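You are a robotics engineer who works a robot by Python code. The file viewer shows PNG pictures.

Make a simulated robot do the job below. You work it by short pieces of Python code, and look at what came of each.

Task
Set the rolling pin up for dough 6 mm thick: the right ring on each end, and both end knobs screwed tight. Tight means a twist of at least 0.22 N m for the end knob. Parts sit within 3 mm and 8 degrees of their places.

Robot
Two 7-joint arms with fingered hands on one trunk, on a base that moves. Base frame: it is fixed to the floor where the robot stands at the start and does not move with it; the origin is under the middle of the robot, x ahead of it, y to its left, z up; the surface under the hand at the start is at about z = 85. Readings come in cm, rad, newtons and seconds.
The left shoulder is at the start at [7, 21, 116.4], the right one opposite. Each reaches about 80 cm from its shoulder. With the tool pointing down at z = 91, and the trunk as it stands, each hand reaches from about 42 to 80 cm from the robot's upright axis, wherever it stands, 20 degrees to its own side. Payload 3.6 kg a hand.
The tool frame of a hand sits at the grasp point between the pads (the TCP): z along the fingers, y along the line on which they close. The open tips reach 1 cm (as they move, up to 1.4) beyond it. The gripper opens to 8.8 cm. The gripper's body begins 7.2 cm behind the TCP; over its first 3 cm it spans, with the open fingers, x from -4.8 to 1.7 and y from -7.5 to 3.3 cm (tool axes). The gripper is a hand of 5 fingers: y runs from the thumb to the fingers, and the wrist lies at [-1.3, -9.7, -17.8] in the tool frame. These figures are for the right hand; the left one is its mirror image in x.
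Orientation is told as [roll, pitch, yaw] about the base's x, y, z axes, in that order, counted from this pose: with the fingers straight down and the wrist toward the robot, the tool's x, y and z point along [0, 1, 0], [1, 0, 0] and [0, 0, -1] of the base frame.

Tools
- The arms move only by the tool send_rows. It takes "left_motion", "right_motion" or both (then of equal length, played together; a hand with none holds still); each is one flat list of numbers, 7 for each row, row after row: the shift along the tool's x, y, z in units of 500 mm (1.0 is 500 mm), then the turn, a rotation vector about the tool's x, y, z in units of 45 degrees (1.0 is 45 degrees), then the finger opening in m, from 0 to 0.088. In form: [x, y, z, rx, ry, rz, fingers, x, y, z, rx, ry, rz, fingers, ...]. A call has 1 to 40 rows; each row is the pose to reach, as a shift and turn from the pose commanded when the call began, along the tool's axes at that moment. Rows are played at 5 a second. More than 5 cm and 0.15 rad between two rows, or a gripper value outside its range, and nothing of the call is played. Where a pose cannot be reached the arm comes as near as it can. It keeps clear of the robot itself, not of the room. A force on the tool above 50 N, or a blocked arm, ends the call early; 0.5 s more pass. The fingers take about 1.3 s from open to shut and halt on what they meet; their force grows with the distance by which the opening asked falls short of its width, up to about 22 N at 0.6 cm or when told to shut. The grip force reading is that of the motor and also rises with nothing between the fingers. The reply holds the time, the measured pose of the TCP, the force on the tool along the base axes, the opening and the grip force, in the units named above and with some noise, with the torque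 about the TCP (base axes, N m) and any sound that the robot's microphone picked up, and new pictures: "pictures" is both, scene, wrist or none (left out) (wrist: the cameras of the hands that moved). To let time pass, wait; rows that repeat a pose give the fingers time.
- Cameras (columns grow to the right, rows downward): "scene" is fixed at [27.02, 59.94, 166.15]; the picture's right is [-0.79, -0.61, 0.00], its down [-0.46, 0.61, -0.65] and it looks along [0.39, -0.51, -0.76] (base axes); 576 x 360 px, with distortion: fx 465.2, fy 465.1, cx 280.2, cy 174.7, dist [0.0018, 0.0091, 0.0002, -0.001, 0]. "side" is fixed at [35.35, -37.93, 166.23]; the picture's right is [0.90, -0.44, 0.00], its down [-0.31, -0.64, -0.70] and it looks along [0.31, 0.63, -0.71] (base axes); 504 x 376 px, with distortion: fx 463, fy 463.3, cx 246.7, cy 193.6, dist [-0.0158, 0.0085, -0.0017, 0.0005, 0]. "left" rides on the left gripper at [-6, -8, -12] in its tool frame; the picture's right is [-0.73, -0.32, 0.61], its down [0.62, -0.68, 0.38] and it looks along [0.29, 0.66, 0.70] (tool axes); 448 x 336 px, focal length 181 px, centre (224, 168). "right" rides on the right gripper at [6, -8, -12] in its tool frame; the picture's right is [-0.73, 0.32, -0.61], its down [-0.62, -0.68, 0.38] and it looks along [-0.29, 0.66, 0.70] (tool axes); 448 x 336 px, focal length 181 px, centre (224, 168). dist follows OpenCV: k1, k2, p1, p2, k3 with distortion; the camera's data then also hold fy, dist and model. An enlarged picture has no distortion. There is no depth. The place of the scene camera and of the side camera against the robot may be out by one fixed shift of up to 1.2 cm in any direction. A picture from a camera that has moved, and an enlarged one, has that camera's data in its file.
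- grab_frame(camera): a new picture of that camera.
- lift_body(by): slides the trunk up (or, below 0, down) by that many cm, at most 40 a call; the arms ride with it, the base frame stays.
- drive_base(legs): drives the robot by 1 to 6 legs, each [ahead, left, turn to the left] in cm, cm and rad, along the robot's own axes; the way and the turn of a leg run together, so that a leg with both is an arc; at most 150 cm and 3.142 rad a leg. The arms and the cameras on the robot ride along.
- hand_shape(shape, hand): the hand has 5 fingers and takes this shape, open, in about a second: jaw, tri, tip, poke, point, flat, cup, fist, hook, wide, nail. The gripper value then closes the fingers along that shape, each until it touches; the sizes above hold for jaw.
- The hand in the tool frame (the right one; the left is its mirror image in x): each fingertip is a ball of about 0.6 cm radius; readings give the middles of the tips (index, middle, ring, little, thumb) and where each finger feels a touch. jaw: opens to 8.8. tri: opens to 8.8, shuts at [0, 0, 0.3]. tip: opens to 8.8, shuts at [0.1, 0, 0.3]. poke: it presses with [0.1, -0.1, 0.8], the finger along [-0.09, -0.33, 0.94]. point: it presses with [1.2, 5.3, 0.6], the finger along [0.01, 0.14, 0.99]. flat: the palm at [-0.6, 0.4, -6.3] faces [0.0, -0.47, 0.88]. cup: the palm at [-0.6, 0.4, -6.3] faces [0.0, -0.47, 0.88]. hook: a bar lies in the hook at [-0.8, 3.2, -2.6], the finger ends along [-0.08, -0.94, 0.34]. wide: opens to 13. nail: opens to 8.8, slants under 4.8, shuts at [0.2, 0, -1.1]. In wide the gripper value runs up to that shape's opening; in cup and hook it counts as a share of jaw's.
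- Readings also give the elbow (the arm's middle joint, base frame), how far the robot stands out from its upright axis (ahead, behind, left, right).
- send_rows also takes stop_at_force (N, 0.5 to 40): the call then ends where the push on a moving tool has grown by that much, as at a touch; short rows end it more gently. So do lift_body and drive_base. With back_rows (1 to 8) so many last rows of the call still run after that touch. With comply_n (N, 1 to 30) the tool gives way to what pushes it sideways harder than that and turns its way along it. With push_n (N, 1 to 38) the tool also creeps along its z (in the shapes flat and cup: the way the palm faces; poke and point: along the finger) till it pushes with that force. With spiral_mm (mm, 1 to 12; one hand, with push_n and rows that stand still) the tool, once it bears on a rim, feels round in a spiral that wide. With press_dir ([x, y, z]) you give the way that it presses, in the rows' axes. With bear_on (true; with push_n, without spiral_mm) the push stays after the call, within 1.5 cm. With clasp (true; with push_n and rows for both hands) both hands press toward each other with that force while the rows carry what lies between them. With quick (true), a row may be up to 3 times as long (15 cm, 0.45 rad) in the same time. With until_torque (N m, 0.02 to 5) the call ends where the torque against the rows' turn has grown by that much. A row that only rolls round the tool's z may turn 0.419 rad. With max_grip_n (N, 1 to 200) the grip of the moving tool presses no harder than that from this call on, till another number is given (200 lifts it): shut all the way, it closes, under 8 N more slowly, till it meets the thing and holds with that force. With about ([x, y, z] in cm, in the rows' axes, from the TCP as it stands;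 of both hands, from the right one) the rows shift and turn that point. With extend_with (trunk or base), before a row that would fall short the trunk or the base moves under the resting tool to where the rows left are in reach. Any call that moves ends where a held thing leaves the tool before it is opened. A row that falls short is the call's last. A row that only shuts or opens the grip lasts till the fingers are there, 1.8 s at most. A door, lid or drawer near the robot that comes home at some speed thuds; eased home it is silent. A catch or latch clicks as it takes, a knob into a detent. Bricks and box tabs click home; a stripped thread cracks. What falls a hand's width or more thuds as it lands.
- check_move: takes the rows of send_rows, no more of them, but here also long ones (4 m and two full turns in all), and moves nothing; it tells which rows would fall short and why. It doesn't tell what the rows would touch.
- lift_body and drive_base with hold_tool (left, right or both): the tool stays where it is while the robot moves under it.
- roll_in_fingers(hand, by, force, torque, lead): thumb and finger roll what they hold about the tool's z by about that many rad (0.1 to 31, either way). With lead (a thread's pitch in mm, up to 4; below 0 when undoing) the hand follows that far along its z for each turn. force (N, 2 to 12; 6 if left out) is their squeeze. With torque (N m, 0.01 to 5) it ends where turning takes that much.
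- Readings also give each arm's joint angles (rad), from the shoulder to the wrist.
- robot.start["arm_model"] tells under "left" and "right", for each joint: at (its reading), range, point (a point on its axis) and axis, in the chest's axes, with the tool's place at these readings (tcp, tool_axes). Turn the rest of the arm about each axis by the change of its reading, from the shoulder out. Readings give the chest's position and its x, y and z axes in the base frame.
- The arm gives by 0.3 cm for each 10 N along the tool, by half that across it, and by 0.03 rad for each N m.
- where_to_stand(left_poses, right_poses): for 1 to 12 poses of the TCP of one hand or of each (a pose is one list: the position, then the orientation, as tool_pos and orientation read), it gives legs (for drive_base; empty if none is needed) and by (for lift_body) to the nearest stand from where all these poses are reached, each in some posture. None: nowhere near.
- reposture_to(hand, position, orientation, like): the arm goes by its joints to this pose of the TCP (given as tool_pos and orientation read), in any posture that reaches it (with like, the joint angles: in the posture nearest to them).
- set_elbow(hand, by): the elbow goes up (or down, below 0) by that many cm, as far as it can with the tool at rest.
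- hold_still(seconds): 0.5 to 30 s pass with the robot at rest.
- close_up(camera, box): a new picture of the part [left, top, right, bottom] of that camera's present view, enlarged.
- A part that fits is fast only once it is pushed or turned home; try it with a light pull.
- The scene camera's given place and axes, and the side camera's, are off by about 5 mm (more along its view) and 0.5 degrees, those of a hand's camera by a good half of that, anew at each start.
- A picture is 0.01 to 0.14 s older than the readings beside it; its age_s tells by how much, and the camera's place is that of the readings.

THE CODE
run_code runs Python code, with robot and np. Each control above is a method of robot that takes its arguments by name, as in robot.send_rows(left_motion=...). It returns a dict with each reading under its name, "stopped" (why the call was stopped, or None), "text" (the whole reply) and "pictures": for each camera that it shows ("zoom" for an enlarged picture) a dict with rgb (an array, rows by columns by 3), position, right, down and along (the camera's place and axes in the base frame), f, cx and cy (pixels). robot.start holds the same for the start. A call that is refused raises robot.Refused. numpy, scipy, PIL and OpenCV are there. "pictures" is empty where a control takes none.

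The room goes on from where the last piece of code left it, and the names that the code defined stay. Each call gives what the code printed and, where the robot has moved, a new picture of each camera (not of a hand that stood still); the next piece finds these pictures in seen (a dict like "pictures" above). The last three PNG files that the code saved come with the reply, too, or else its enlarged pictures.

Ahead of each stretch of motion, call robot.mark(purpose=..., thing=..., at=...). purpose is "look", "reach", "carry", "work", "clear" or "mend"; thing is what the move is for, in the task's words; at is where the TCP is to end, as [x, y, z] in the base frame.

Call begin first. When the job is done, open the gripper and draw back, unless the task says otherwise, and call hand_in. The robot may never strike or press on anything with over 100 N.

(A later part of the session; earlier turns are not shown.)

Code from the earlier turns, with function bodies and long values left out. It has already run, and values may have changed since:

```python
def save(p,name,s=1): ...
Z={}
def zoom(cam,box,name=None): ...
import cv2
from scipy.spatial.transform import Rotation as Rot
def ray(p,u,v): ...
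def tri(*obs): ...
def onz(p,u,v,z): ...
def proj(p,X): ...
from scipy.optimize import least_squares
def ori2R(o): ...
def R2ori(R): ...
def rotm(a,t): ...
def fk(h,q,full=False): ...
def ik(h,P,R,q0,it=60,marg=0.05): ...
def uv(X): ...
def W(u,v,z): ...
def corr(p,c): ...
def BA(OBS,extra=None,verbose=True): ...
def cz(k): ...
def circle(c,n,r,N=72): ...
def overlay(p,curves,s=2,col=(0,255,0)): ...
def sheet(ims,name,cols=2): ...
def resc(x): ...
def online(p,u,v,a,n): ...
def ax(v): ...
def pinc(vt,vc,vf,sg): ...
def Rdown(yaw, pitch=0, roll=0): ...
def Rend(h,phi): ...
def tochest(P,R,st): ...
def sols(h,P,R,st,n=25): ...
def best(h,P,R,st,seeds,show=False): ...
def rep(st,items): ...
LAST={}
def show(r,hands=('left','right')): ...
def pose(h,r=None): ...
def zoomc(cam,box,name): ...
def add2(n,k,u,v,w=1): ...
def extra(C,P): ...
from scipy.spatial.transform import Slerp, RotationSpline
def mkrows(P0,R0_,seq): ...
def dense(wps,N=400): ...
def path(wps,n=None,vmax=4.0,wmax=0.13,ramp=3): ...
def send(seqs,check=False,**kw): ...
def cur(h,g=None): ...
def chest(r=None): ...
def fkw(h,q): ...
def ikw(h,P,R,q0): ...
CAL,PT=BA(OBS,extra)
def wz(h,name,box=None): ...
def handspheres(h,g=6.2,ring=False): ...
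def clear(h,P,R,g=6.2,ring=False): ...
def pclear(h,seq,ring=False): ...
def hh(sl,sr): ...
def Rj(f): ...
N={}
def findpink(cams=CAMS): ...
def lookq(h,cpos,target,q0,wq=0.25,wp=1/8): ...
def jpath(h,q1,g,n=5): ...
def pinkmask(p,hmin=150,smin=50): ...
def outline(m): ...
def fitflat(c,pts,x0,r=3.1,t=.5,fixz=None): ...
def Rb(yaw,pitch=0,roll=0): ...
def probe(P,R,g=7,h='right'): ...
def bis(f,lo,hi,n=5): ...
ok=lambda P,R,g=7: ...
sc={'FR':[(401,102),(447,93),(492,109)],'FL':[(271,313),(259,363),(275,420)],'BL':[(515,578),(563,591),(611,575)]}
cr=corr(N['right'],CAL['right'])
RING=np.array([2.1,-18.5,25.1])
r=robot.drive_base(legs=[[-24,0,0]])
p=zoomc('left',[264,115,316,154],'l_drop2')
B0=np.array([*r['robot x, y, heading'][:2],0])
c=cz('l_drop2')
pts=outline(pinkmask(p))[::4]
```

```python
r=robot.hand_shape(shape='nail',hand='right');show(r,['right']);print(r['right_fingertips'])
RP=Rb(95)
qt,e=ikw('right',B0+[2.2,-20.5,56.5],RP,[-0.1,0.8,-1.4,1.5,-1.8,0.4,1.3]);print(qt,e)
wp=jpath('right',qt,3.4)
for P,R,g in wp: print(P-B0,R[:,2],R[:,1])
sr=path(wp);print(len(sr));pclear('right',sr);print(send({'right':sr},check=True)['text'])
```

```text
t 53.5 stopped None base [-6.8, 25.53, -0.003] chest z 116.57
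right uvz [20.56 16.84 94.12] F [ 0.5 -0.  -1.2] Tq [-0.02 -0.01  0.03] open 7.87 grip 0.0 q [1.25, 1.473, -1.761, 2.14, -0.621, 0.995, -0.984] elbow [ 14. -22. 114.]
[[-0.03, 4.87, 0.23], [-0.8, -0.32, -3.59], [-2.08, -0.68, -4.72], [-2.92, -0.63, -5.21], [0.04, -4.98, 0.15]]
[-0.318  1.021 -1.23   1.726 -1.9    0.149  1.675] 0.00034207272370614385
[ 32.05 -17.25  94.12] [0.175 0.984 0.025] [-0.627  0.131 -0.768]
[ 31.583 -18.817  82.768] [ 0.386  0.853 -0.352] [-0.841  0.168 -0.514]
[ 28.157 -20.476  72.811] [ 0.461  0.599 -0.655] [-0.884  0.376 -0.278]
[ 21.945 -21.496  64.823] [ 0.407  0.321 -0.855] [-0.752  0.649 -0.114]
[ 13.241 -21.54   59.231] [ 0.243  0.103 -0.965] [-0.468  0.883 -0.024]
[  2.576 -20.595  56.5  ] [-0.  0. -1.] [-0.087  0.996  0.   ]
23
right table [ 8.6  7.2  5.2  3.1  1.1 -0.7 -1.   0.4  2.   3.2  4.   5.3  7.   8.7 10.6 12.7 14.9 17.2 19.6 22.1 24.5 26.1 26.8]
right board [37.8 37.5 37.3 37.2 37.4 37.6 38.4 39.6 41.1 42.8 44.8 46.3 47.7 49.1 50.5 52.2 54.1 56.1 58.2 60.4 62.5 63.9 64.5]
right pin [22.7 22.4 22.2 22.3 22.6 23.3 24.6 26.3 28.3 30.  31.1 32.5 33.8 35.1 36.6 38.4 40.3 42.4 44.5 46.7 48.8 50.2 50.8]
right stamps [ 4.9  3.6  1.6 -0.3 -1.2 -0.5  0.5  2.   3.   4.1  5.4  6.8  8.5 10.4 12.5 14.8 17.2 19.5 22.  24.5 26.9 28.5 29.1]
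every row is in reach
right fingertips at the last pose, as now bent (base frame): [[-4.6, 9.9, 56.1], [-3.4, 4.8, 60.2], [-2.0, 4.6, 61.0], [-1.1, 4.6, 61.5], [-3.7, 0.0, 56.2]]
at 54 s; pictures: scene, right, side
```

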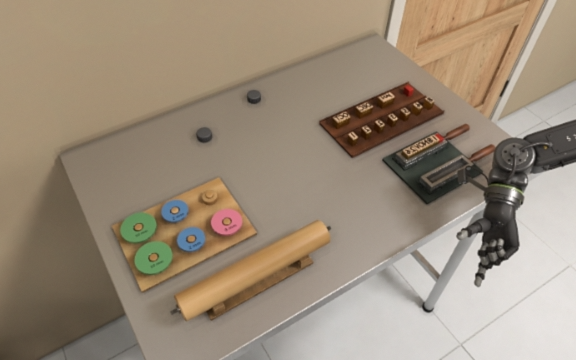

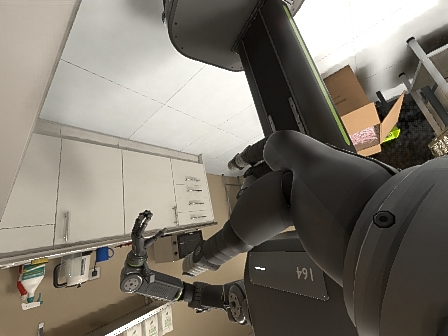

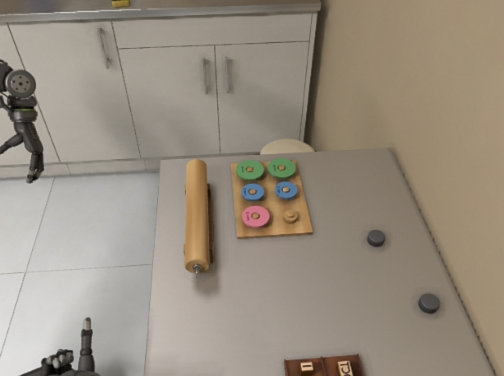

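```python
wp2=list(wp)
for i,dx in zip((1,2,3,4),(-7.5,-8,-5.5,-2.5)): wp2[i]=(wp[i][0]+[dx,-1,0],wp[i][1],3.4)
wp2[0]=(*wp[0][:2],7.9)
sr=path(wp2);print(len(sr));pclear('right',sr);t=send({'right':sr},check=True)['text'];print(t)
```

```text
23
right table [ 8.6  7.2  5.4  4.3  4.2  5.   6.3  7.8  9.3 10.  10.7 11.5 12.4 13.4 14.6 16.  17.5 19.1 20.8 22.9 24.9 26.2 26.8]
right board [37.6 38.4 39.9 41.7 43.5 45.1 46.4 47.6 48.9 50.4 51.9 52.9 53.6 54.3 55.1 56.1 57.4 58.7 60.1 61.6 63.1 64.1 64.5]
right pin [22.5 23.3 24.8 26.7 28.7 30.7 32.3 33.9 35.7 37.2 38.  38.7 39.4 40.1 41.1 42.2 43.5 44.9 46.3 47.9 49.4 50.4 50.8]
right stamps [ 4.9  3.8  2.8  3.1  4.6  6.3  7.8  9.4 10.3 11.2 12.1 13.  13.9 15.1 16.4 18.  19.6 21.3 23.2 25.2 27.2 28.6 29.1]
every row is in reach
right fingertips at the last pose, as now bent (base frame): [[-4.6, 9.9, 56.1], [-3.4, 4.8, 60.2], [-2.0, 4.6, 61.0], [-1.1, 4.6, 61.5], [-3.7, 0.0, 56.2]]
at 57 s; pictures: scene, side
```

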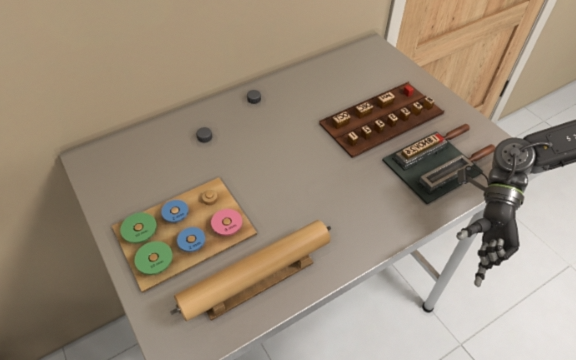

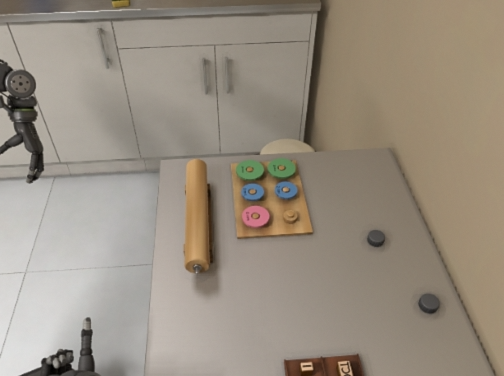

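```python
r=send({'right':sr})
if not r['stopped']:
    dz=32.0-r['right_tool_pos'][2]
    r=robot.lift_body(by=float(dz));show(r);print(r['right_fingertips'],np.array(r['right_tool_pos'])-B0)
save(wz('right','r6',[110,130,270,290]),'a.png',2)
```

```text
t 64.7 stopped None base [-6.8, 25.53, -0.003] chest z 116.65
right uvz [-5.74  3.12 56.32] F [-0.  -0.4  0.6] Tq [-0.03 -0.04  0.05] open 3.45 grip 0.0 q [0.003, 1.037, -1.649, 1.716, -0.593, -0.044, 0.513] elbow [  8. -19.  99.]
   right joints allow a turn about the tool's z of [1.745, -0.524]
t 68.6 stopped None base [-6.79, 25.53, -0.003] chest z 92.2
left uvz [-3.76 65.96 65.42] F [ 0.4 -0.4  0. ] Tq [-0.   -0.02 -0.02] open 7.91 grip 0.0 q [-0.101, 1.728, -0.401, 1.869, 2.203, -1.251, -0.367] elbow [-25.  73.  96.]
right uvz [-5.68  3.19 32.04] F [ 0.1 -0.5  0.4] Tq [-0.02 -0.02 -0.01] open 3.45 grip 0.1 q [0.003, 1.037, -1.651, 1.717, -0.585, -0.045, 0.506] elbow [  7. -19.  74.]
[[0.1, 2.27, -1.08], [-0.7, -0.34, -4.04], [-2.06, -0.62, -4.69], [-3.08, -0.68, -5.15], [0.05, -2.45, -1.22]] [  2.65 -20.49  32.04]
at 69 s; pictures: scene, right, left, side, a.png
```

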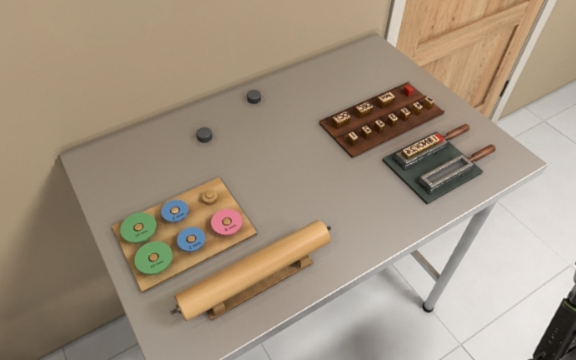

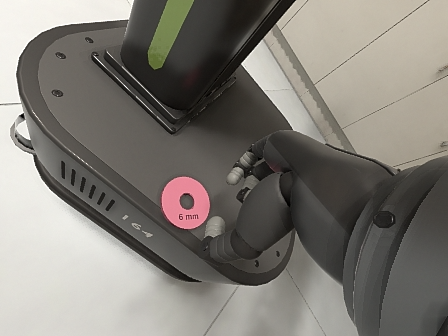

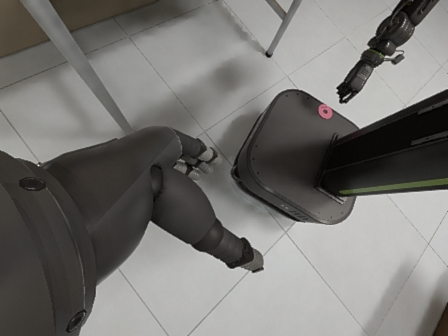

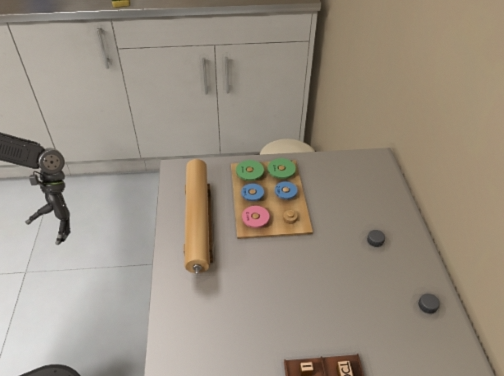

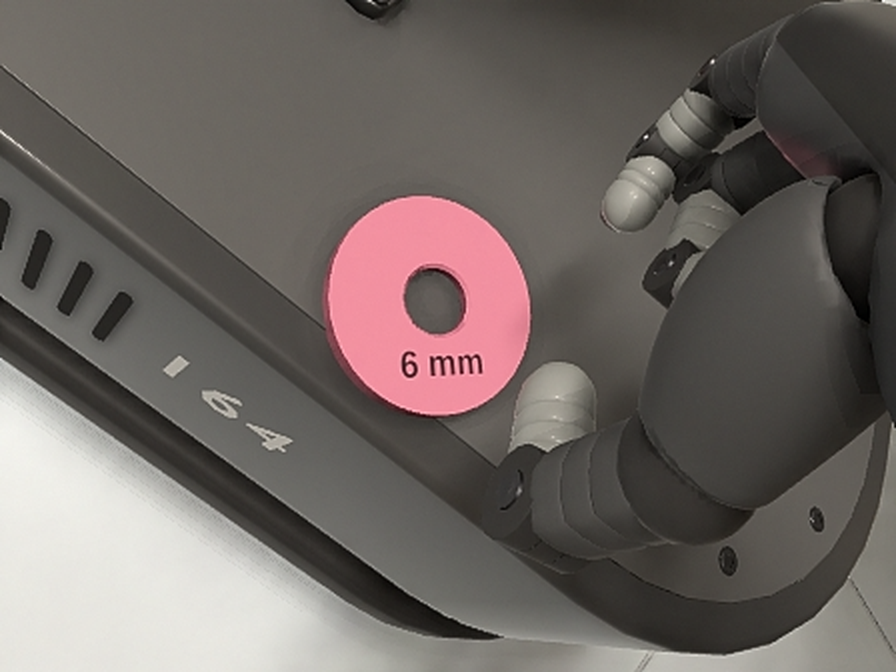

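```python
p=zoomc('left',[300,70,390,135],'l_drop3');save(p,'a.png',2)
p=zoomc('right',[150,168,225,238],'r6b')
def fitring(views,x0,r=3.1,t=.5):
    # flat ring, silhouettes in several views
    def f(x):
        o=[]
        for c,pts in views:
            rs=[ray(c,u,v) for u,v in pts];O=rs[0][0];D=np.array([d for _,d in rs])
            d=[np.linalg.norm((O+D*((x[2]-k-O[2])/D[:,2:]))[:,:2]-x[:2],axis=1)-r for k in(0,t/2,t)]
            o+=list(np.min(d,0))
        return o
    s=least_squares(f,x0,loss='soft_l1',f_scale=.03);return s.x,np.std(s.fun)
V=[(cz(k),outline(pinkmask(Z[k],150,70))[::5]) for k in('r6b','l_drop3')]
for v in(V[:1],V[1:],V): x,sd=fitring(v,B0+RING);print(x-B0,sd)
P,R=pose('right')
for z in(25.5,25,24.5,24.2,23.8):
    print(z,send({'right':[(B0+[2.4,-20.5,z],RP,3.4)]},check=True)['text'])
```

```text
[  2.06  -18.138  25.092] 0.021082899115096497
[  1.146 -21.067  22.465] 0.11823087770238173
[  2.075 -18.134  25.075] 0.15410807835079693
25.5 every row is in reach
right fingertips at the last pose, as now bent (base frame): [[-4.7, 7.3, 26.5], [-3.7, 4.8, 29.4], [-2.3, 4.6, 30.0], [-1.3, 4.6, 30.6], [-4.3, 2.6, 26.6]]
25 every row is in reach
right fingertips at the last pose, as now bent (base frame): [[-4.7, 7.3, 26.0], [-3.7, 4.8, 28.9], [-2.3, 4.6, 29.5], [-1.2, 4.6, 30.1], [-4.3, 2.6, 26.1]]
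24.5 right hand would fall short: row 1 (row 1: the arm would meet the robot's body; short by 0.4 cm and 0.0 rad; no clear posture reaches the last pose from here; it does with the base 0.0 cm ahead and 10.0 to the left; with extend_with the robot looks for a place from which the rows are in reach)
right fingertips at the last pose, as now bent (base frame): [[-4.7, 7.3, 25.5], [-3.7, 4.8, 28.4], [-2.3, 4.6, 29.0], [-1.2, 4.6, 29.6], [-4.3, 2.6, 25.6]]
24.2 right hand would fall short: row 1 (row 1: the arm would meet the robot's body; short by 0.6 cm and 0.0 rad; no clear posture reaches the last pose from here; it does with the base -20.0 cm ahead and 0.0 to the left; with extend_with the robot looks for a place from which the rows are in reach)
right fingertips at the last pose, as now bent (base frame): [[-4.7, 7.3, 25.2], [-3.7, 4.8, 28.1], [-2.2, 4.6, 28.7], [-1.2, 4.6, 29.3], [-4.3, 2.6, 25.3]]
23.8 right hand would fall short: row 1 (row 1: the arm would meet the robot's body; short by 1.0 cm and 0.0 rad; no clear posture reaches the last pose from here; it does with the base -20.0 cm ahead and 0.0 to the left; with extend_with the robot looks for a place from which the rows are in reach)
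right fingertips at the last pose, as now bent (base frame): [[-4.7, 7.3, 24.8], [-3.7, 4.8, 27.7], [-2.2, 4.6, 28.3], [-1.2, 4.6, 28.9], [-4.3, 2.6, 24.9]]
at 75 s; pictures: scene, side, a.png
```

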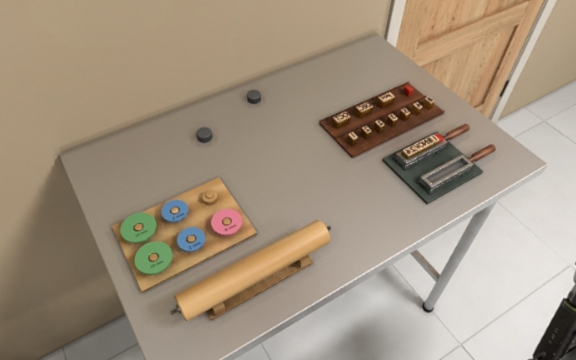

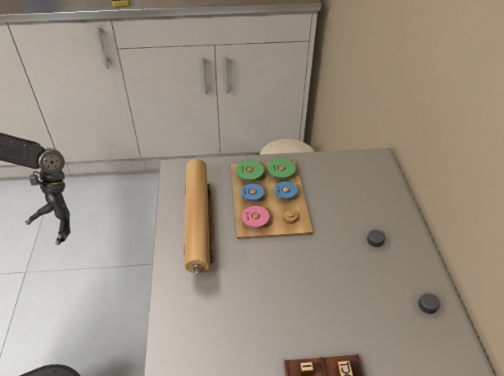

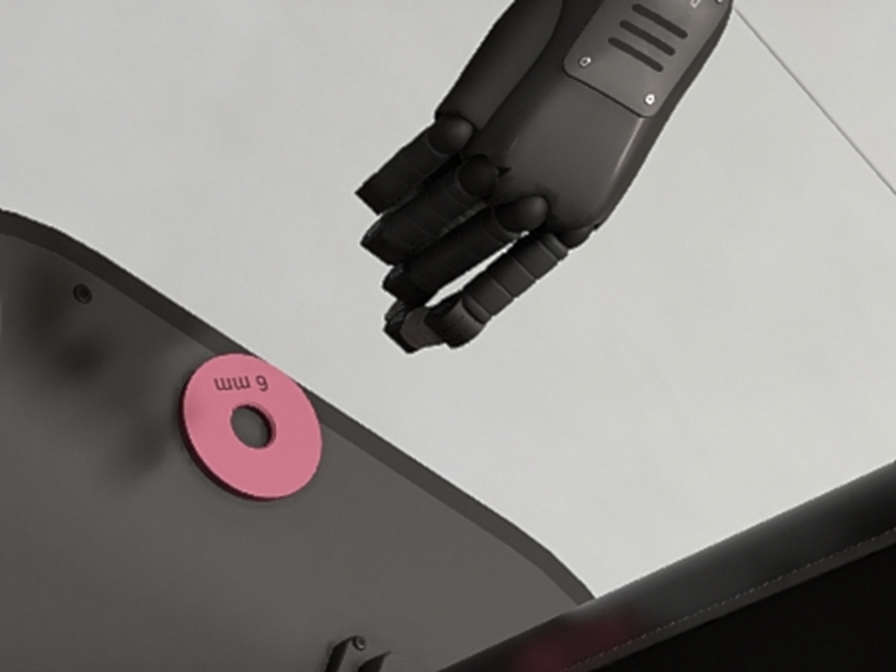

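```python
RING=np.array([2.06,-18.14,25.09])
th_t=np.array([0.05,-2.45,-1.22])
Rt=RP@Rot.from_euler('x',-20,degrees=True).as_matrix()
if (Rt@th_t)[2]>(Rt@np.array([0.1,2.27,-1.08]))[2]: Rt=RP@Rot.from_euler('x',20,degrees=True).as_matrix()
def okrow(P,R,g=3.4): return send({'right':[(P,R,g)]},check=True)['text'].startswith('every')
for y in(-19,-21,-21.9,-23):
    print(y,bis(lambda z:okrow(B0+[2.3,y,z]-Rt@th_t,Rt),24,27,5))
c=cz('r6');print('flat edge',onz(c,160/2,195/2,24.6)-B0,onz(c,450/2,432/2,24.6)-B0)
```

```text
-19 (25.875, 25.96875)
-21 (25.78125, 25.875)
-21.9 (25.78125, 25.875)
-23 (25.78125, 25.875)
flat edge [ -4.989 -20.592  24.6  ] [  4.543 -20.649  24.6  ]
at 84 s; pictures: scene, side
```

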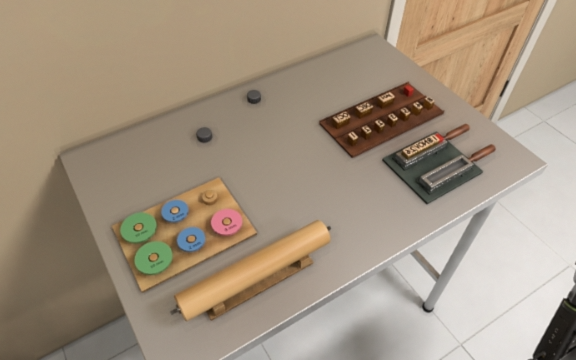

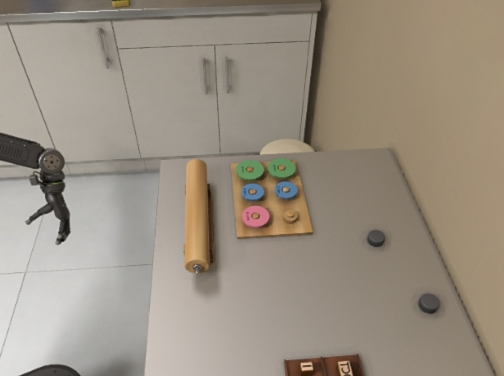

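```python
r=robot.hand_shape(shape='wide',hand='right');show(r,['right']);print(r['right_fingertips'])
RP=Rb(90)
def rows_w(seq,g):
    a=mkrows(*pose('right'),seq)
    for i in range(6,len(a),7): a[i]=g
    return a
G=B0+[RING[0],RING[1]+0.05,25.45]
seq=path([cur('right'),(G+[0,-.3,2.5],RP,8),(G,RP,8)],vmax=2)
a=rows_w(seq,0.13);t=robot.check_move(right_motion=a)['text'];print(t)
if t.startswith('every'):
    r=robot.send_rows(right_motion=a,stop_at_force=4);show(r,['right']);print(np.array(r['right_tool_pos'])-B0,r['right_orientation'])
save(wz('right','r7'),'a.png',2)
```

```text
t 87.0 stopped None base [-6.8, 25.53, -0.003] chest z 92.2
right uvz [-5.6   3.17 31.94] F [0.6 0.2 0.6] Tq [-0.01  0.03 -0.01] open 12.83 grip 0.1 q [0.003, 1.035, -1.649, 1.716, -0.585, -0.044, 0.504] elbow [  7. -19.  74.]
[[0.51, 6.86, -1.15], [-1.02, 6.89, -0.98], [-2.38, 6.55, -1.16], [-3.9, 5.95, -2.49], [-0.12, -7.02, -1.11]]
every row is in reach
right fingertips at the last pose, as now bent (base frame): [[-5.3, 14.5, 26.6], [-3.9, 14.6, 26.5], [-2.5, 14.6, 26.8], [-1.0, 14.0, 28.6], [-4.8, 0.4, 26.7]]
t 91.1 stopped None base [-6.8, 25.53, -0.003] chest z 92.2
right uvz [-7.16  5.16 25.45] F [-0.3 -0.  -0.1] Tq [ 0.01 -0.02 -0.03] open 12.99 grip 0.1 q [-0.22, 0.798, -1.344, 1.388, -0.623, 0.087, 0.461] elbow [  2. -16.  69.]
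   right joints allow a turn about the tool's z of [1.396, -0.698]
[  1.98 -18.12  25.45] [0.002, -0.002, 1.568]
at 92 s; pictures: scene, right, side, a.png
```

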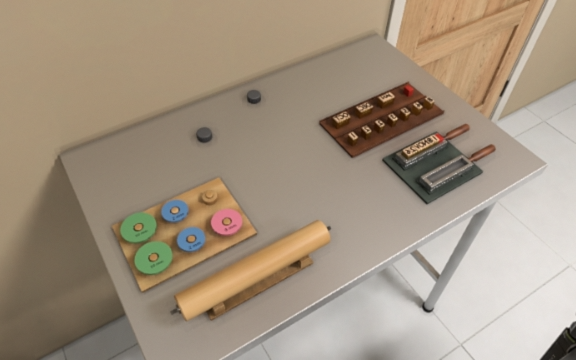

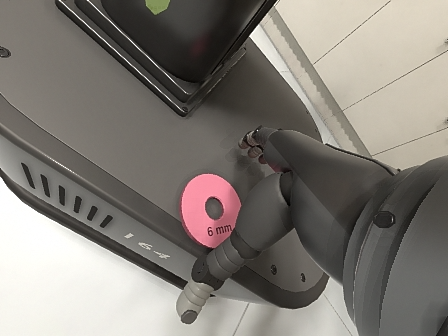

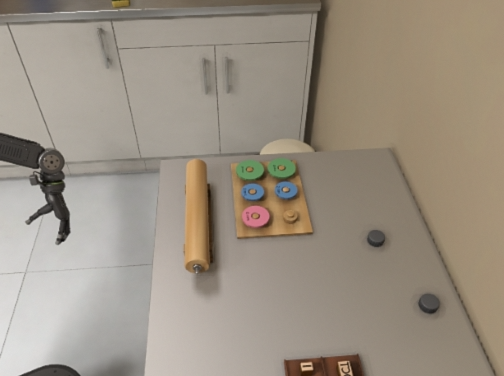

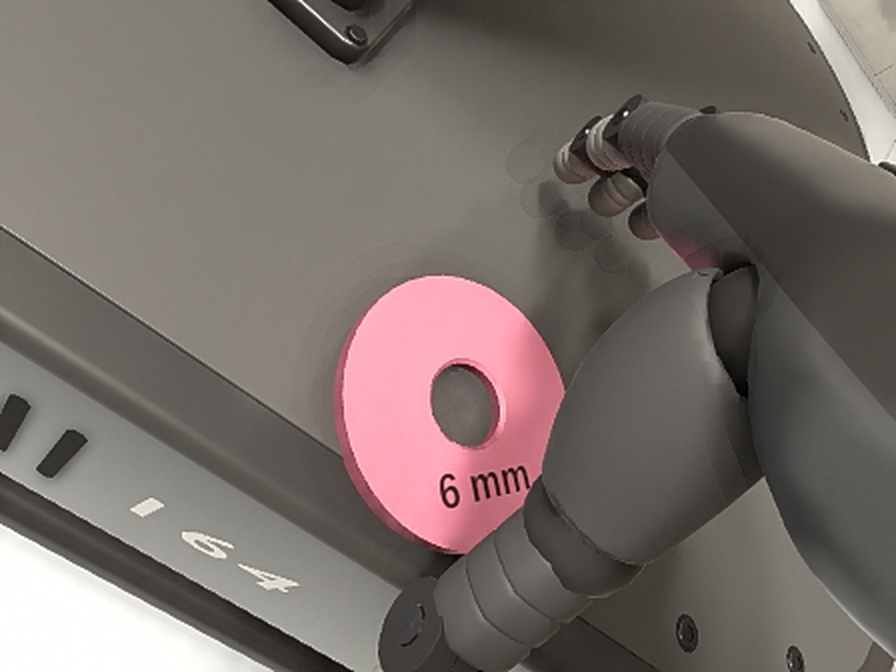

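```python
def toolcam(k,h):
    # camera in the tool frame, fixed mount
    c=cz(k);P,R=pose(h);q=dict(c);q['position']=R.T@(c['position']-P)
    for a in('right','down','along'): q[a]=R.T@c[a]
    return q
def ringfit(c,m,x0=(0,0,.6,0,0),free=True,rh=.97):
    cs,hi=cv2.findContours(m,cv2.RETR_CCOMP,cv2.CHAIN_APPROX_NONE)
    k=np.argmax([cv2.contourArea(a) for a in cs]);out=cs[k][:,0].astype(float)[::3]
    holes=[a for a,b in zip(cs,hi[0]) if b[3]==k];hole=max(holes,key=cv2.contourArea)[:,0].astype(float)[::2] if holes else np.zeros((0,2))
    O=c['position'];Do=np.array([ray(c,*p)[1] for p in out]);Dh=np.array([ray(c,*p)[1] for p in hole]).reshape(-1,3)
    def rad(x,D,k):
        n=np.array([x[3],x[4],1]);n/=np.linalg.norm(n);C=x[:3]+n*k
        X=O+D*(((C-O)@n)/(D@n))[:,None];return np.linalg.norm(X-C,axis=1)
    def f(x):
        a=np.min([rad(x,Do,k) for k in(-.25,0,.25)],0)-3.1
        b=np.max([rad(x,Dh,k) for k in(-.17,0,.17)],0)-rh
        return np.r_[a,b,x[3:]*(0.02 if free else 30)]
    x=np.array(x0,float)
    for fs in(.15,.04): s=least_squares(f,x,loss='cauchy',f_scale=fs);x=s.x
    n=np.array([x[3],x[4],1]);n/=np.linalg.norm(n)
    print('ring mid',np.round(x[:3],2),'tilt deg',np.round(np.degrees(x[3:]),1),'inliers',round(np.mean(abs(s.fun)<.05),2))
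    return x,[circle(x[:3]-n*.25,n,3.1,150),circle(x[:3]+n*.25,n,3.1,150),circle(x[:3]-n*.17,n,rh)]
wz('right','r7b',[165,155,260,260]);c=toolcam('r7b','right')
x,cv=ringfit(c,pinkmask(c,150,70),free=False);x2,cv2_=ringfit(c,pinkmask(c,150,70))
c4=dict(Z['r4']);ct=toolcam('r7','right');c4.update({a:ct[a] for a in('position','right','down','along')})
m=pinkmask(c4,150,70);m[:,:172]=0;m[:,290:]=0
x4,cv4=ringfit(c4,m,free=False);ringfit(c4,m)
sheet([overlay(c,cv),overlay(c4,cv4)],'o4.png')
```

```text
ring mid [-0.06  0.06  0.65] tilt deg [0.4 0.5] inliers 0.81
ring mid [-0.06  0.06  0.66] tilt deg [0.7 0.8] inliers 0.82
ring mid [-0.14  0.54  0.33] tilt deg [0. 0.] inliers 0.48
ring mid [-0.22  0.74  0.66] tilt deg [1.6 2.8] inliers 0.58
at 94 s; pictures: o4.png
```

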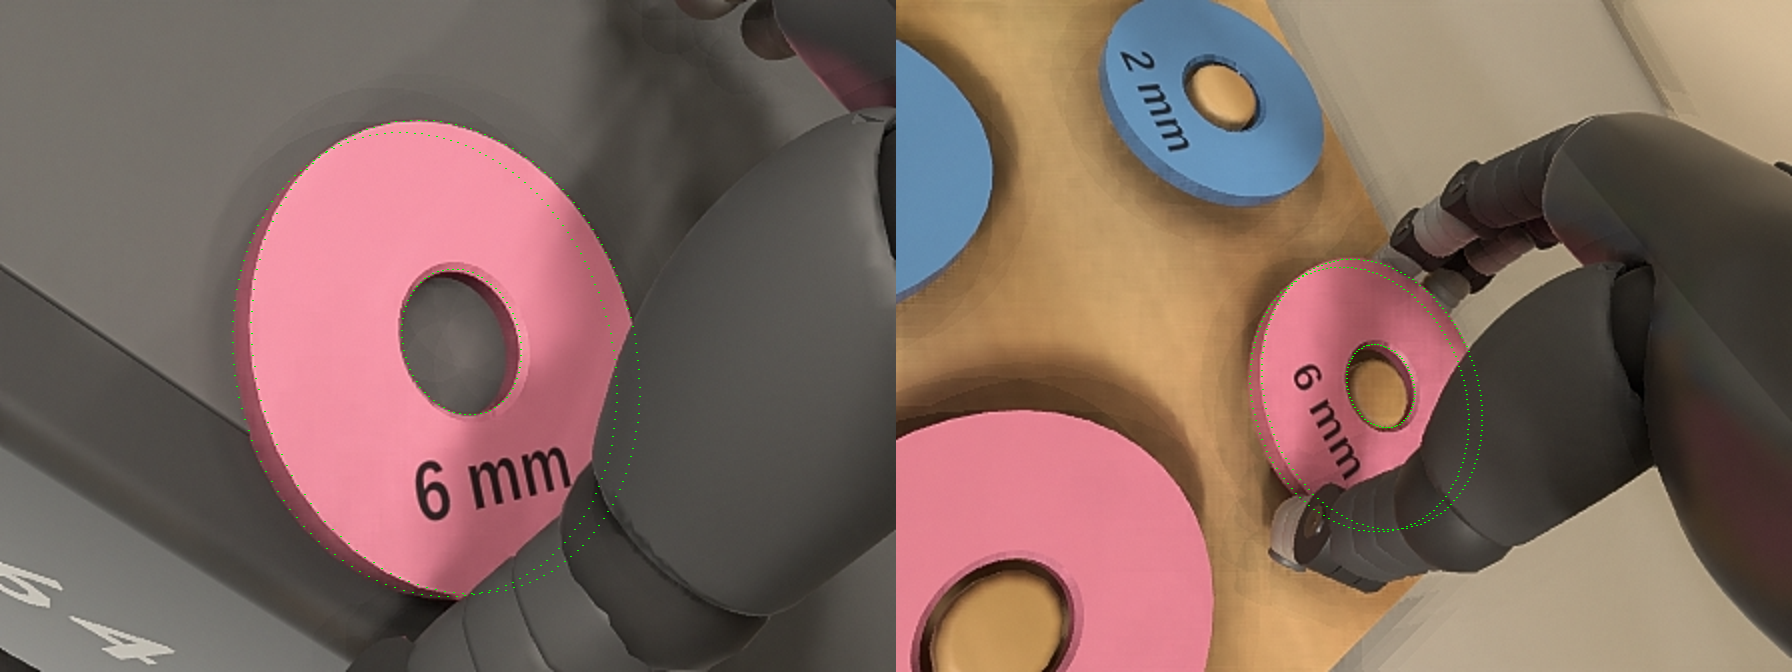

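```python
r=robot.hand_shape(shape='tri',hand='right');show(r,['right']);print(np.array(r['right_tool_pos'])-B0,r['right_fingertips'])
save(wz('right','r8'),'a.png',2)
```

```text
t 96.8 stopped None base [-6.8, 25.53, -0.003] chest z 92.2
right uvz [-7.21  5.25 25.48] F [0.4 0.5 2.5] Tq [ 0.1  -0.01  0.02] open 8.1 grip 0.0 q [-0.22, 0.798, -1.346, 1.389, -0.623, 0.086, 0.461] elbow [  2. -16.  69.]
   right_touch [None, [-1.17, 5.72, 0.78], None, None, None]
[  1.97 -18.02  25.48] [[0.69, 4.99, 0.2], [-0.76, 5.4, 0.19], [-2.22, -0.64, -4.09], [-3.1, -0.67, -4.73], [0.13, -5.13, 0.09]]
at 98 s; pictures: scene, right, side, a.png
```

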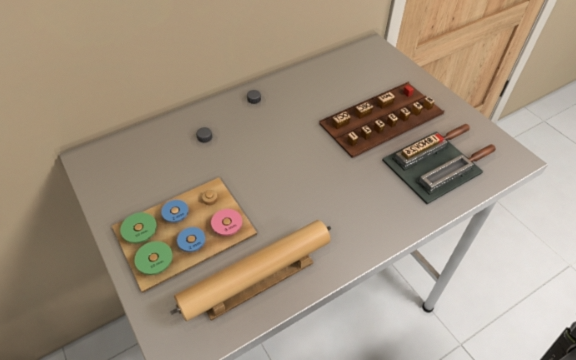

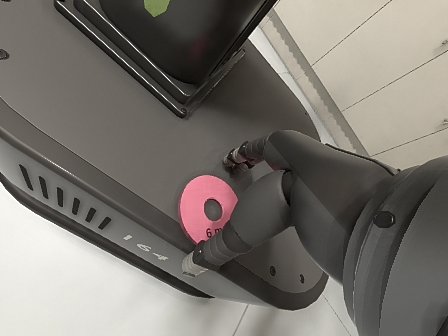

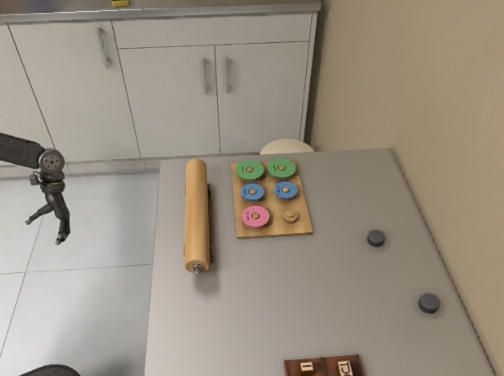

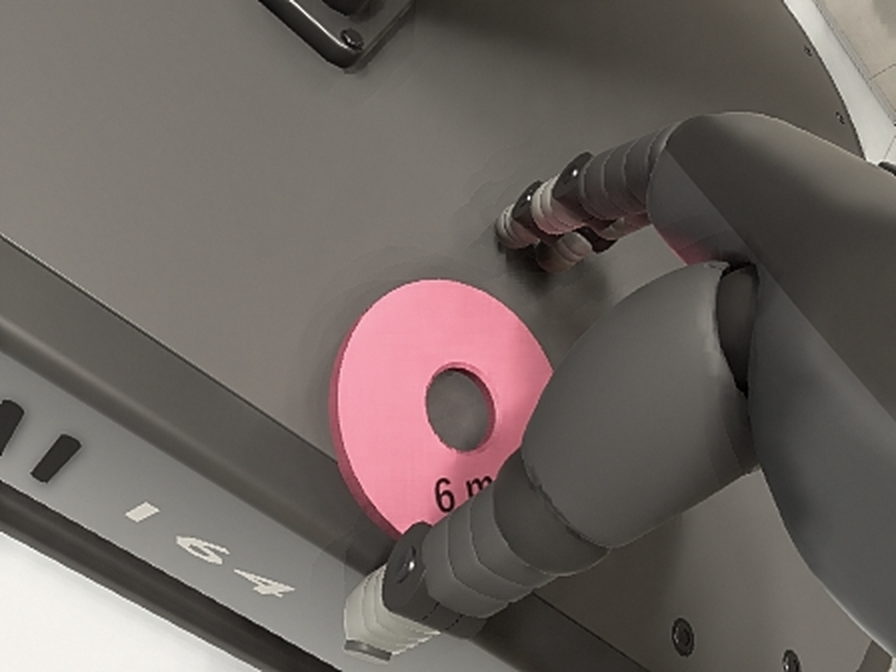

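```python
r=robot.send_rows(right_motion=[0,0,0,0,0,0,0.045],max_grip_n=5);show(r,['right']);print(np.array(r['right_tool_pos'])-B0,r['right_fingertips'])
def inhand(h='right',name='ih',**kw):
    wz(h,name,[165,150,265,265] if h=='right' else [183,150,283,265]);c=toolcam(name,h)
    x,cv=ringfit(c,pinkmask(c,150,70),**kw);overlay(c,cv).save(name+'.png');return x
inhand();
```

```text
t 101.1 stopped None base [-6.8, 25.53, -0.003] chest z 92.2
right uvz [-7.14  5.22 25.69] F [ 0.2 -1.6  7.1] Tq [ 0.1  -0.03 -0.02] open 5.5 grip 5.1 q [-0.222, 0.803, -1.344, 1.398, -0.623, 0.086, 0.461] elbow [  2. -16.  70.]
   left_mean force [-0.06, 0.14, -0.06]
   right_mean force [-0.28, 0.02, 5.6]
   right_touch [[0.59, 3.03, 0.54], [-0.98, 3.44, 0.86], None, None, [0.05, -3.06, 0.5]]
   right joints allow a turn about the tool's z of [1.396, -0.698]
[  2.02 -18.07  25.69] [[0.68, 3.43, 0.29], [-0.7, 3.52, 0.29], [-2.18, -0.57, -5.16], [-2.98, -0.62, -5.58], [0.03, -3.37, 0.14]]
ring mid [-0.76  2.35  3.98] tilt deg [-51.3  49.2] inliers 0.32
at 102 s; pictures: scene, right, side, ih.png
```

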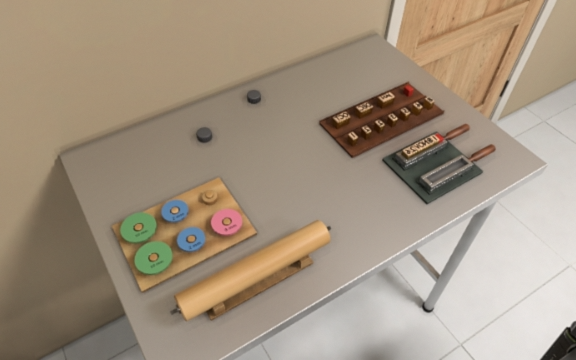

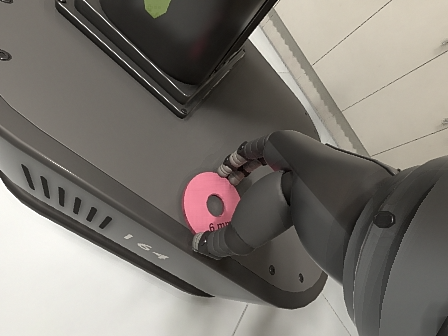

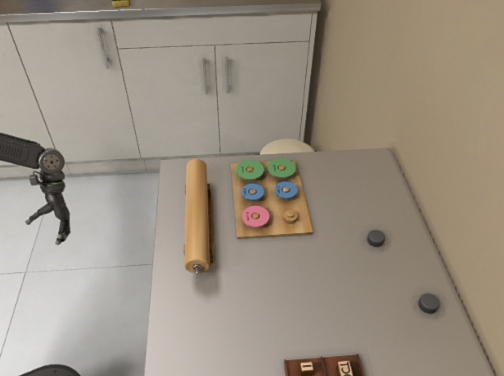

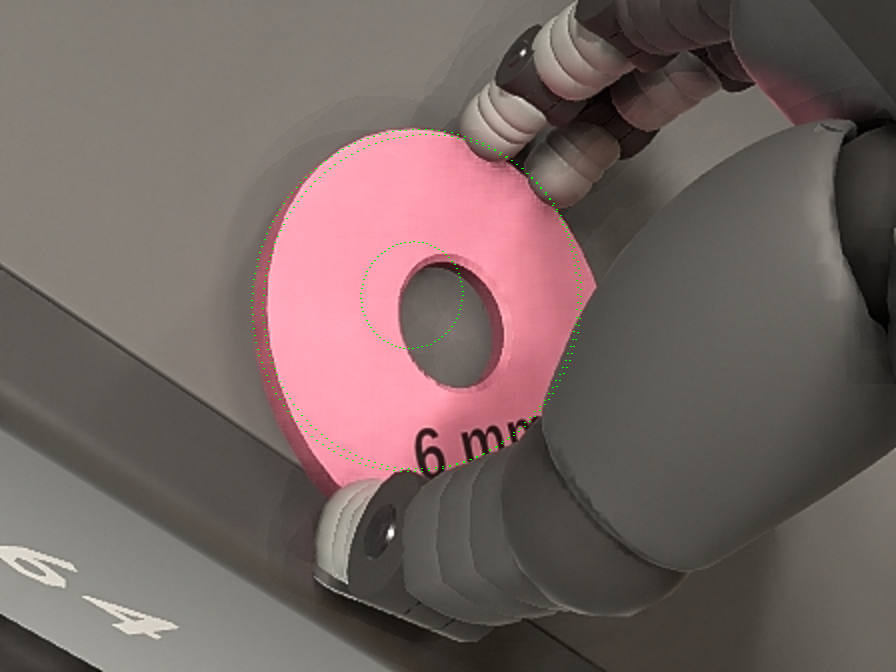

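```python
r=robot.send_rows(right_motion=[0,0,-.004,0,0,0,0.045, 0,0,-.009,0,0,0,0.045, 0,0,-.014,0,0,0,0.045],max_grip_n=3);show(r,['right']);print(np.array(r['right_tool_pos'])-B0,r['right_fingertips'])
inhand(free=False);
```

```text
t 105.2 stopped None base [-6.8, 25.53, -0.003] chest z 92.2
right uvz [-7.18  5.14 26.15] F [-0.1 -0.7  0.7] Tq [-0.05 -0.03  0.02] open 4.47 grip 2.6 q [-0.209, 0.822, -1.368, 1.431, -0.62, 0.061, 0.471] elbow [  2. -16.  70.]
   right_touch [None, None, None, None, [0.12, -2.72, 1.0]]
   right joints allow a turn about the tool's z of [1.396, -0.698]
[  1.96 -18.13  26.15] [[0.71, 2.81, 0.23], [-0.67, 3.31, 0.48], [-2.07, -0.47, -5.17], [-3.0, -0.55, -5.63], [-0.04, -2.5, 0.26]]
ring mid [-0.16  0.52  1.28] tilt deg [-0.  0.] inliers 0.67
at 106 s; pictures: scene, right, side, ih.png
```

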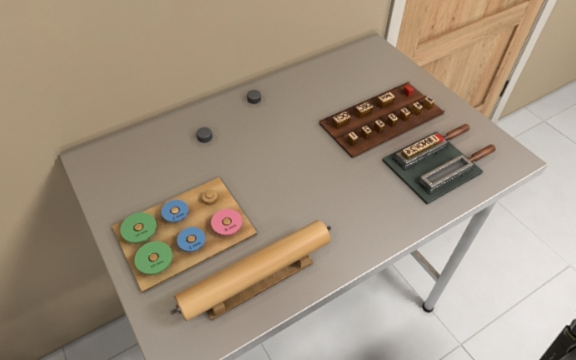

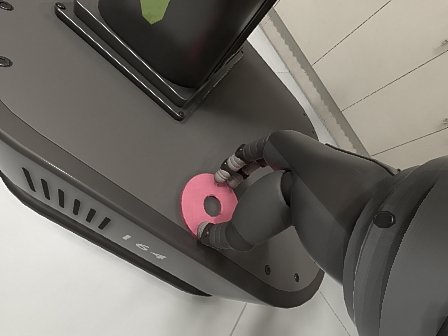

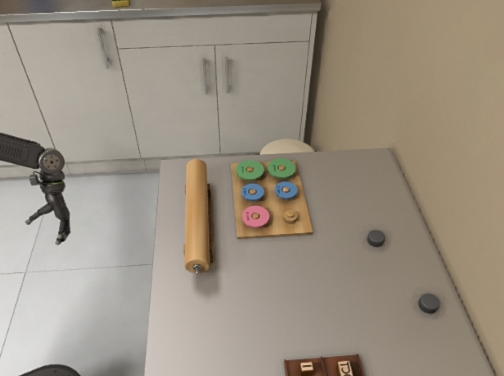

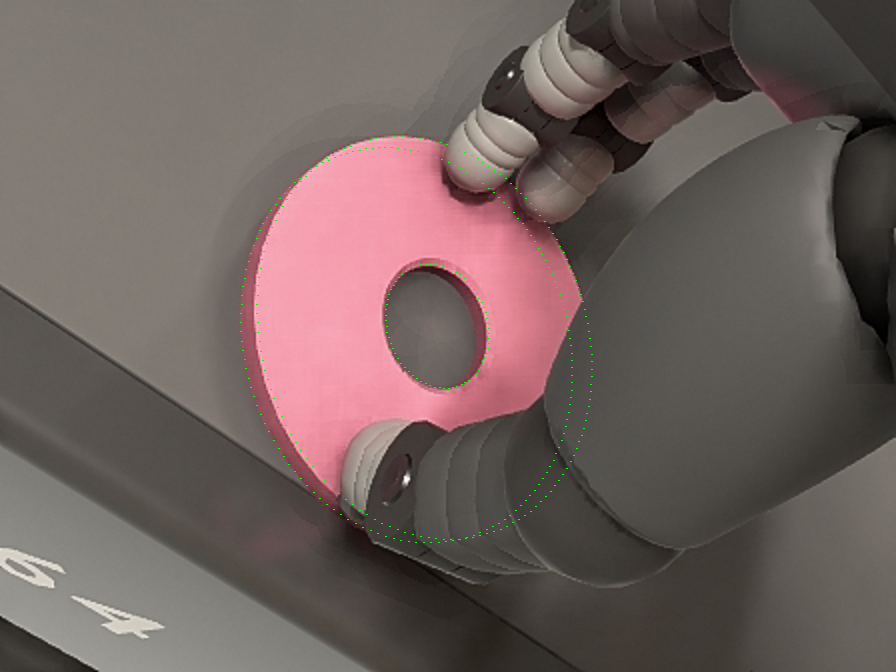

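```python
tips=np.array(LAST['r']['right_fingertips']);th_t=tips[4]
Rt=Rb(90)@Rot.from_euler('x',-25,degrees=True).as_matrix()
if (Rt@th_t)[2]>(Rt@tips[0])[2]: Rt=Rb(90)@Rot.from_euler('x',25,degrees=True).as_matrix()
def okrows(P,R,g=4.5):
    P0,R0_=pose('right')
    return send({'right':[(P0+[0,0,3],R0_,g),(P+[0,0,6],R,g),(P,R,g)]},check=True)['text'].startswith('every')
for y in(-22,-24,-25,-26,-27):
    print(y,np.round(bis(lambda z:okrows(B0+[2.3,y,z]-Rt@th_t,Rt),22.5,26.5,5),2))
```

```text
-22 [25.75 25.88]
-24 [25.75 25.88]
-25 [25.75 25.88]
-26 [25.75 25.88]
-27 [25.5  25.62]
at 117 s; pictures: scene, side
```

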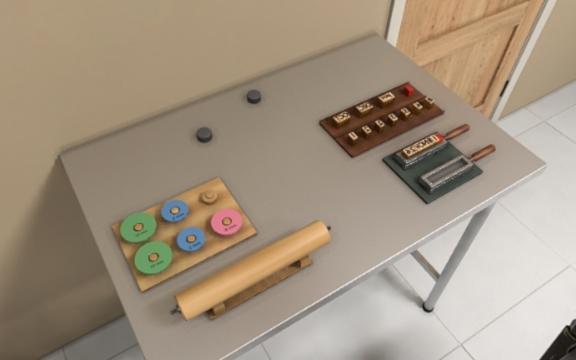

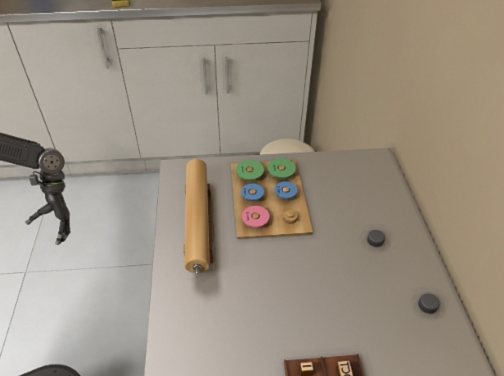

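```python
P,R=pose('right')
for d in([0,-2,0],[0,-2,-.1],[0,-2,-.2],[0,0,-.3],[0,-8,0]):
    print(d,send({'right':[(P+d,R,4.5)]},check=True)['text'].split('\n')[0][:130])
# thumb pointing at the base from the side
Rs=Rb(90)@Rot.from_euler('x',0,degrees=True).as_matrix()
def Rside(tilt=0,flip=False):
    z=np.array([0,np.cos(tilt),-np.sin(tilt)]);y=np.array([0,-np.sin(tilt),-np.cos(tilt)]);return np.stack([np.cross(y,z),y,z],1)
def okside(P,R,g=4.5):
    P0,R0_=pose('right');Rm=(Slerp([0,1],Rot.from_matrix([R0_,R]))(0.5)).as_matrix()
    return send({'right':[(P0+[0,0,4],R0_,g),(P0+[0,-12,8],R0_,g),(P+[0,-6,5],Rm,g),(P+[0,-5,0],R,g),(P,R,g)]},check=True)['text']
print(okside(B0+[2,-32,25],Rside(0)))
print(okside(B0+[2,-32,25],Rside(0.4)))
```

```text
[0, -2, 0] every row is in reach
[0, -2, -0.1] every row is in reach
[0, -2, -0.2] right hand would fall short: row 1 (row 1: the arm would meet the robot's body; short by 1.4 cm and 0.0 rad; no clear posture reac
[0, 0, -0.3] every row is in reach
[0, -8, 0] every row is in reach
right hand would fall short: row 4, 5 (row 4: the arm is stretched; short by 4.5 cm and 1.361 rad; the last pose is in reach with the trunk moved by -10.0 cm; with extend_with the robot looks for a place from which the rows are in reach)
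right fingertips at the last pose, as now bent (base frame): [[-4.0, -6.1, 22.2], [-5.4, -6.1, 22.2], [-6.7, -11.1, 25.6], [-7.7, -11.6, 25.7], [-4.7, -6.2, 28.0]]
every row is in reach
right fingertips at the last pose, as now bent (base frame): [[-3.9, -7.2, 22.3], [-5.3, -7.2, 22.3], [-6.7, -10.5, 27.4], [-7.7, -10.9, 27.7], [-4.7, -5.1, 27.7]]
at 122 s; pictures: scene, side
```

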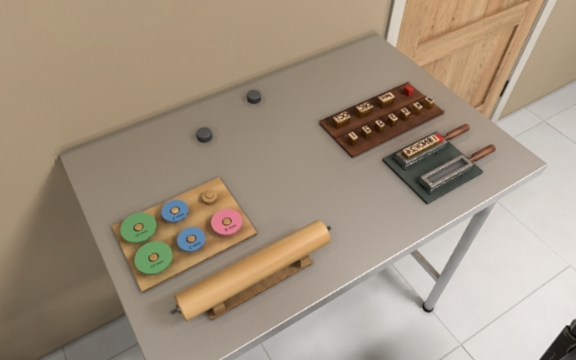

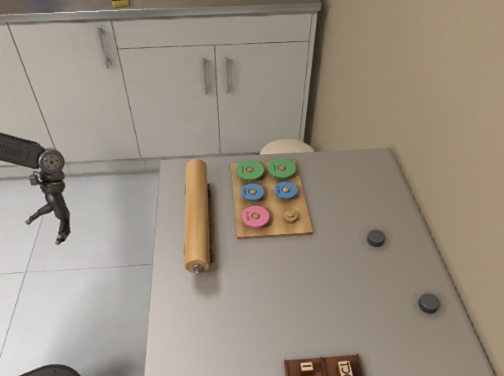

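```python
P,R=pose('right')
r=send({'right':[(P+[0,0,.4],R,4.5),(P+[0,-.1,.6],R,8.8)]})
r=robot.hand_shape(shape='wide',hand='right');show(r,['right'])
Rt=Rb(90,0,0);Rt=Rot.from_euler('x',1.5,degrees=True).as_matrix()@Rt
print('thumb dz',(Rt@[0,-5,0])[2])
G=B0+[2.12,-18.3,25.48]
a=rows_w(path([cur('right'),(G,Rt,8)],n=3),0.13)
r=robot.send_rows(right_motion=a,stop_at_force=4);show(r,['right'])
r=robot.hand_shape(shape='tri',hand='right');show(r,['right']);print(np.array(r['right_tool_pos'])-B0,r['right_fingertips'])
inhand(free=False);
```

```text
t 124.5 stopped None base [-6.8, 25.53, -0.003] chest z 92.2
right uvz [-7.12  5.12 26.74] F [ 0.6  0.6 -0.2] Tq [0.01 0.   0.03] open 8.1 grip 0.1 q [-0.204, 0.841, -1.382, 1.463, -0.616, 0.045, 0.476] elbow [  3. -17.  70.]
   right joints allow a turn about the tool's z of [1.396, -0.698]
t 125.8 stopped None base [-6.8, 25.53, -0.003] chest z 92.2
right uvz [-7.12  5.12 26.74] F [-0.   0.1  0.1] Tq [-0.04  0.03  0.01] open 12.92 grip 0.0 q [-0.204, 0.841, -1.382, 1.463, -0.616, 0.045, 0.476] elbow [  3. -17.  70.]
thumb dz -0.13088474153936577
t 127.3 stopped None base [-6.8, 25.52, -0.003] chest z 92.2
right uvz [-6.96  5.05 25.54] F [ 0.   0.  -0.2] Tq [-0.01  0.03  0.  ] open 12.99 grip 0.1 q [-0.243, 0.799, -1.302, 1.377, -0.621, 0.133, 0.44] elbow [  1. -16.  69.]
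   right joints allow a turn about the tool's z of [1.396, -0.873]
t 128.6 stopped None base [-6.8, 25.53, -0.003] chest z 92.2
right uvz [-6.96  5.01 25.52] F [ 0.3 -1.2  0.1] Tq [-0.   -0.02  0.  ] open 8.62 grip 0.1 q [-0.243, 0.799, -1.302, 1.377, -0.621, 0.133, 0.44] elbow [  1. -16.  69.]
   right_touch [None, None, None, None, [0.15, -5.16, 0.75]]
[  2.11 -18.33  25.52] [[0.72, 5.0, 0.22], [-0.84, 5.15, 0.29], [-2.15, -0.54, -4.38], [-3.15, -0.55, -4.74], [0.13, -5.28, 0.05]]
ring mid [0.   0.35 0.82] tilt deg [ 0.8 -0. ] inliers 0.7
at 130 s; pictures: scene, right, side, ih.png
```

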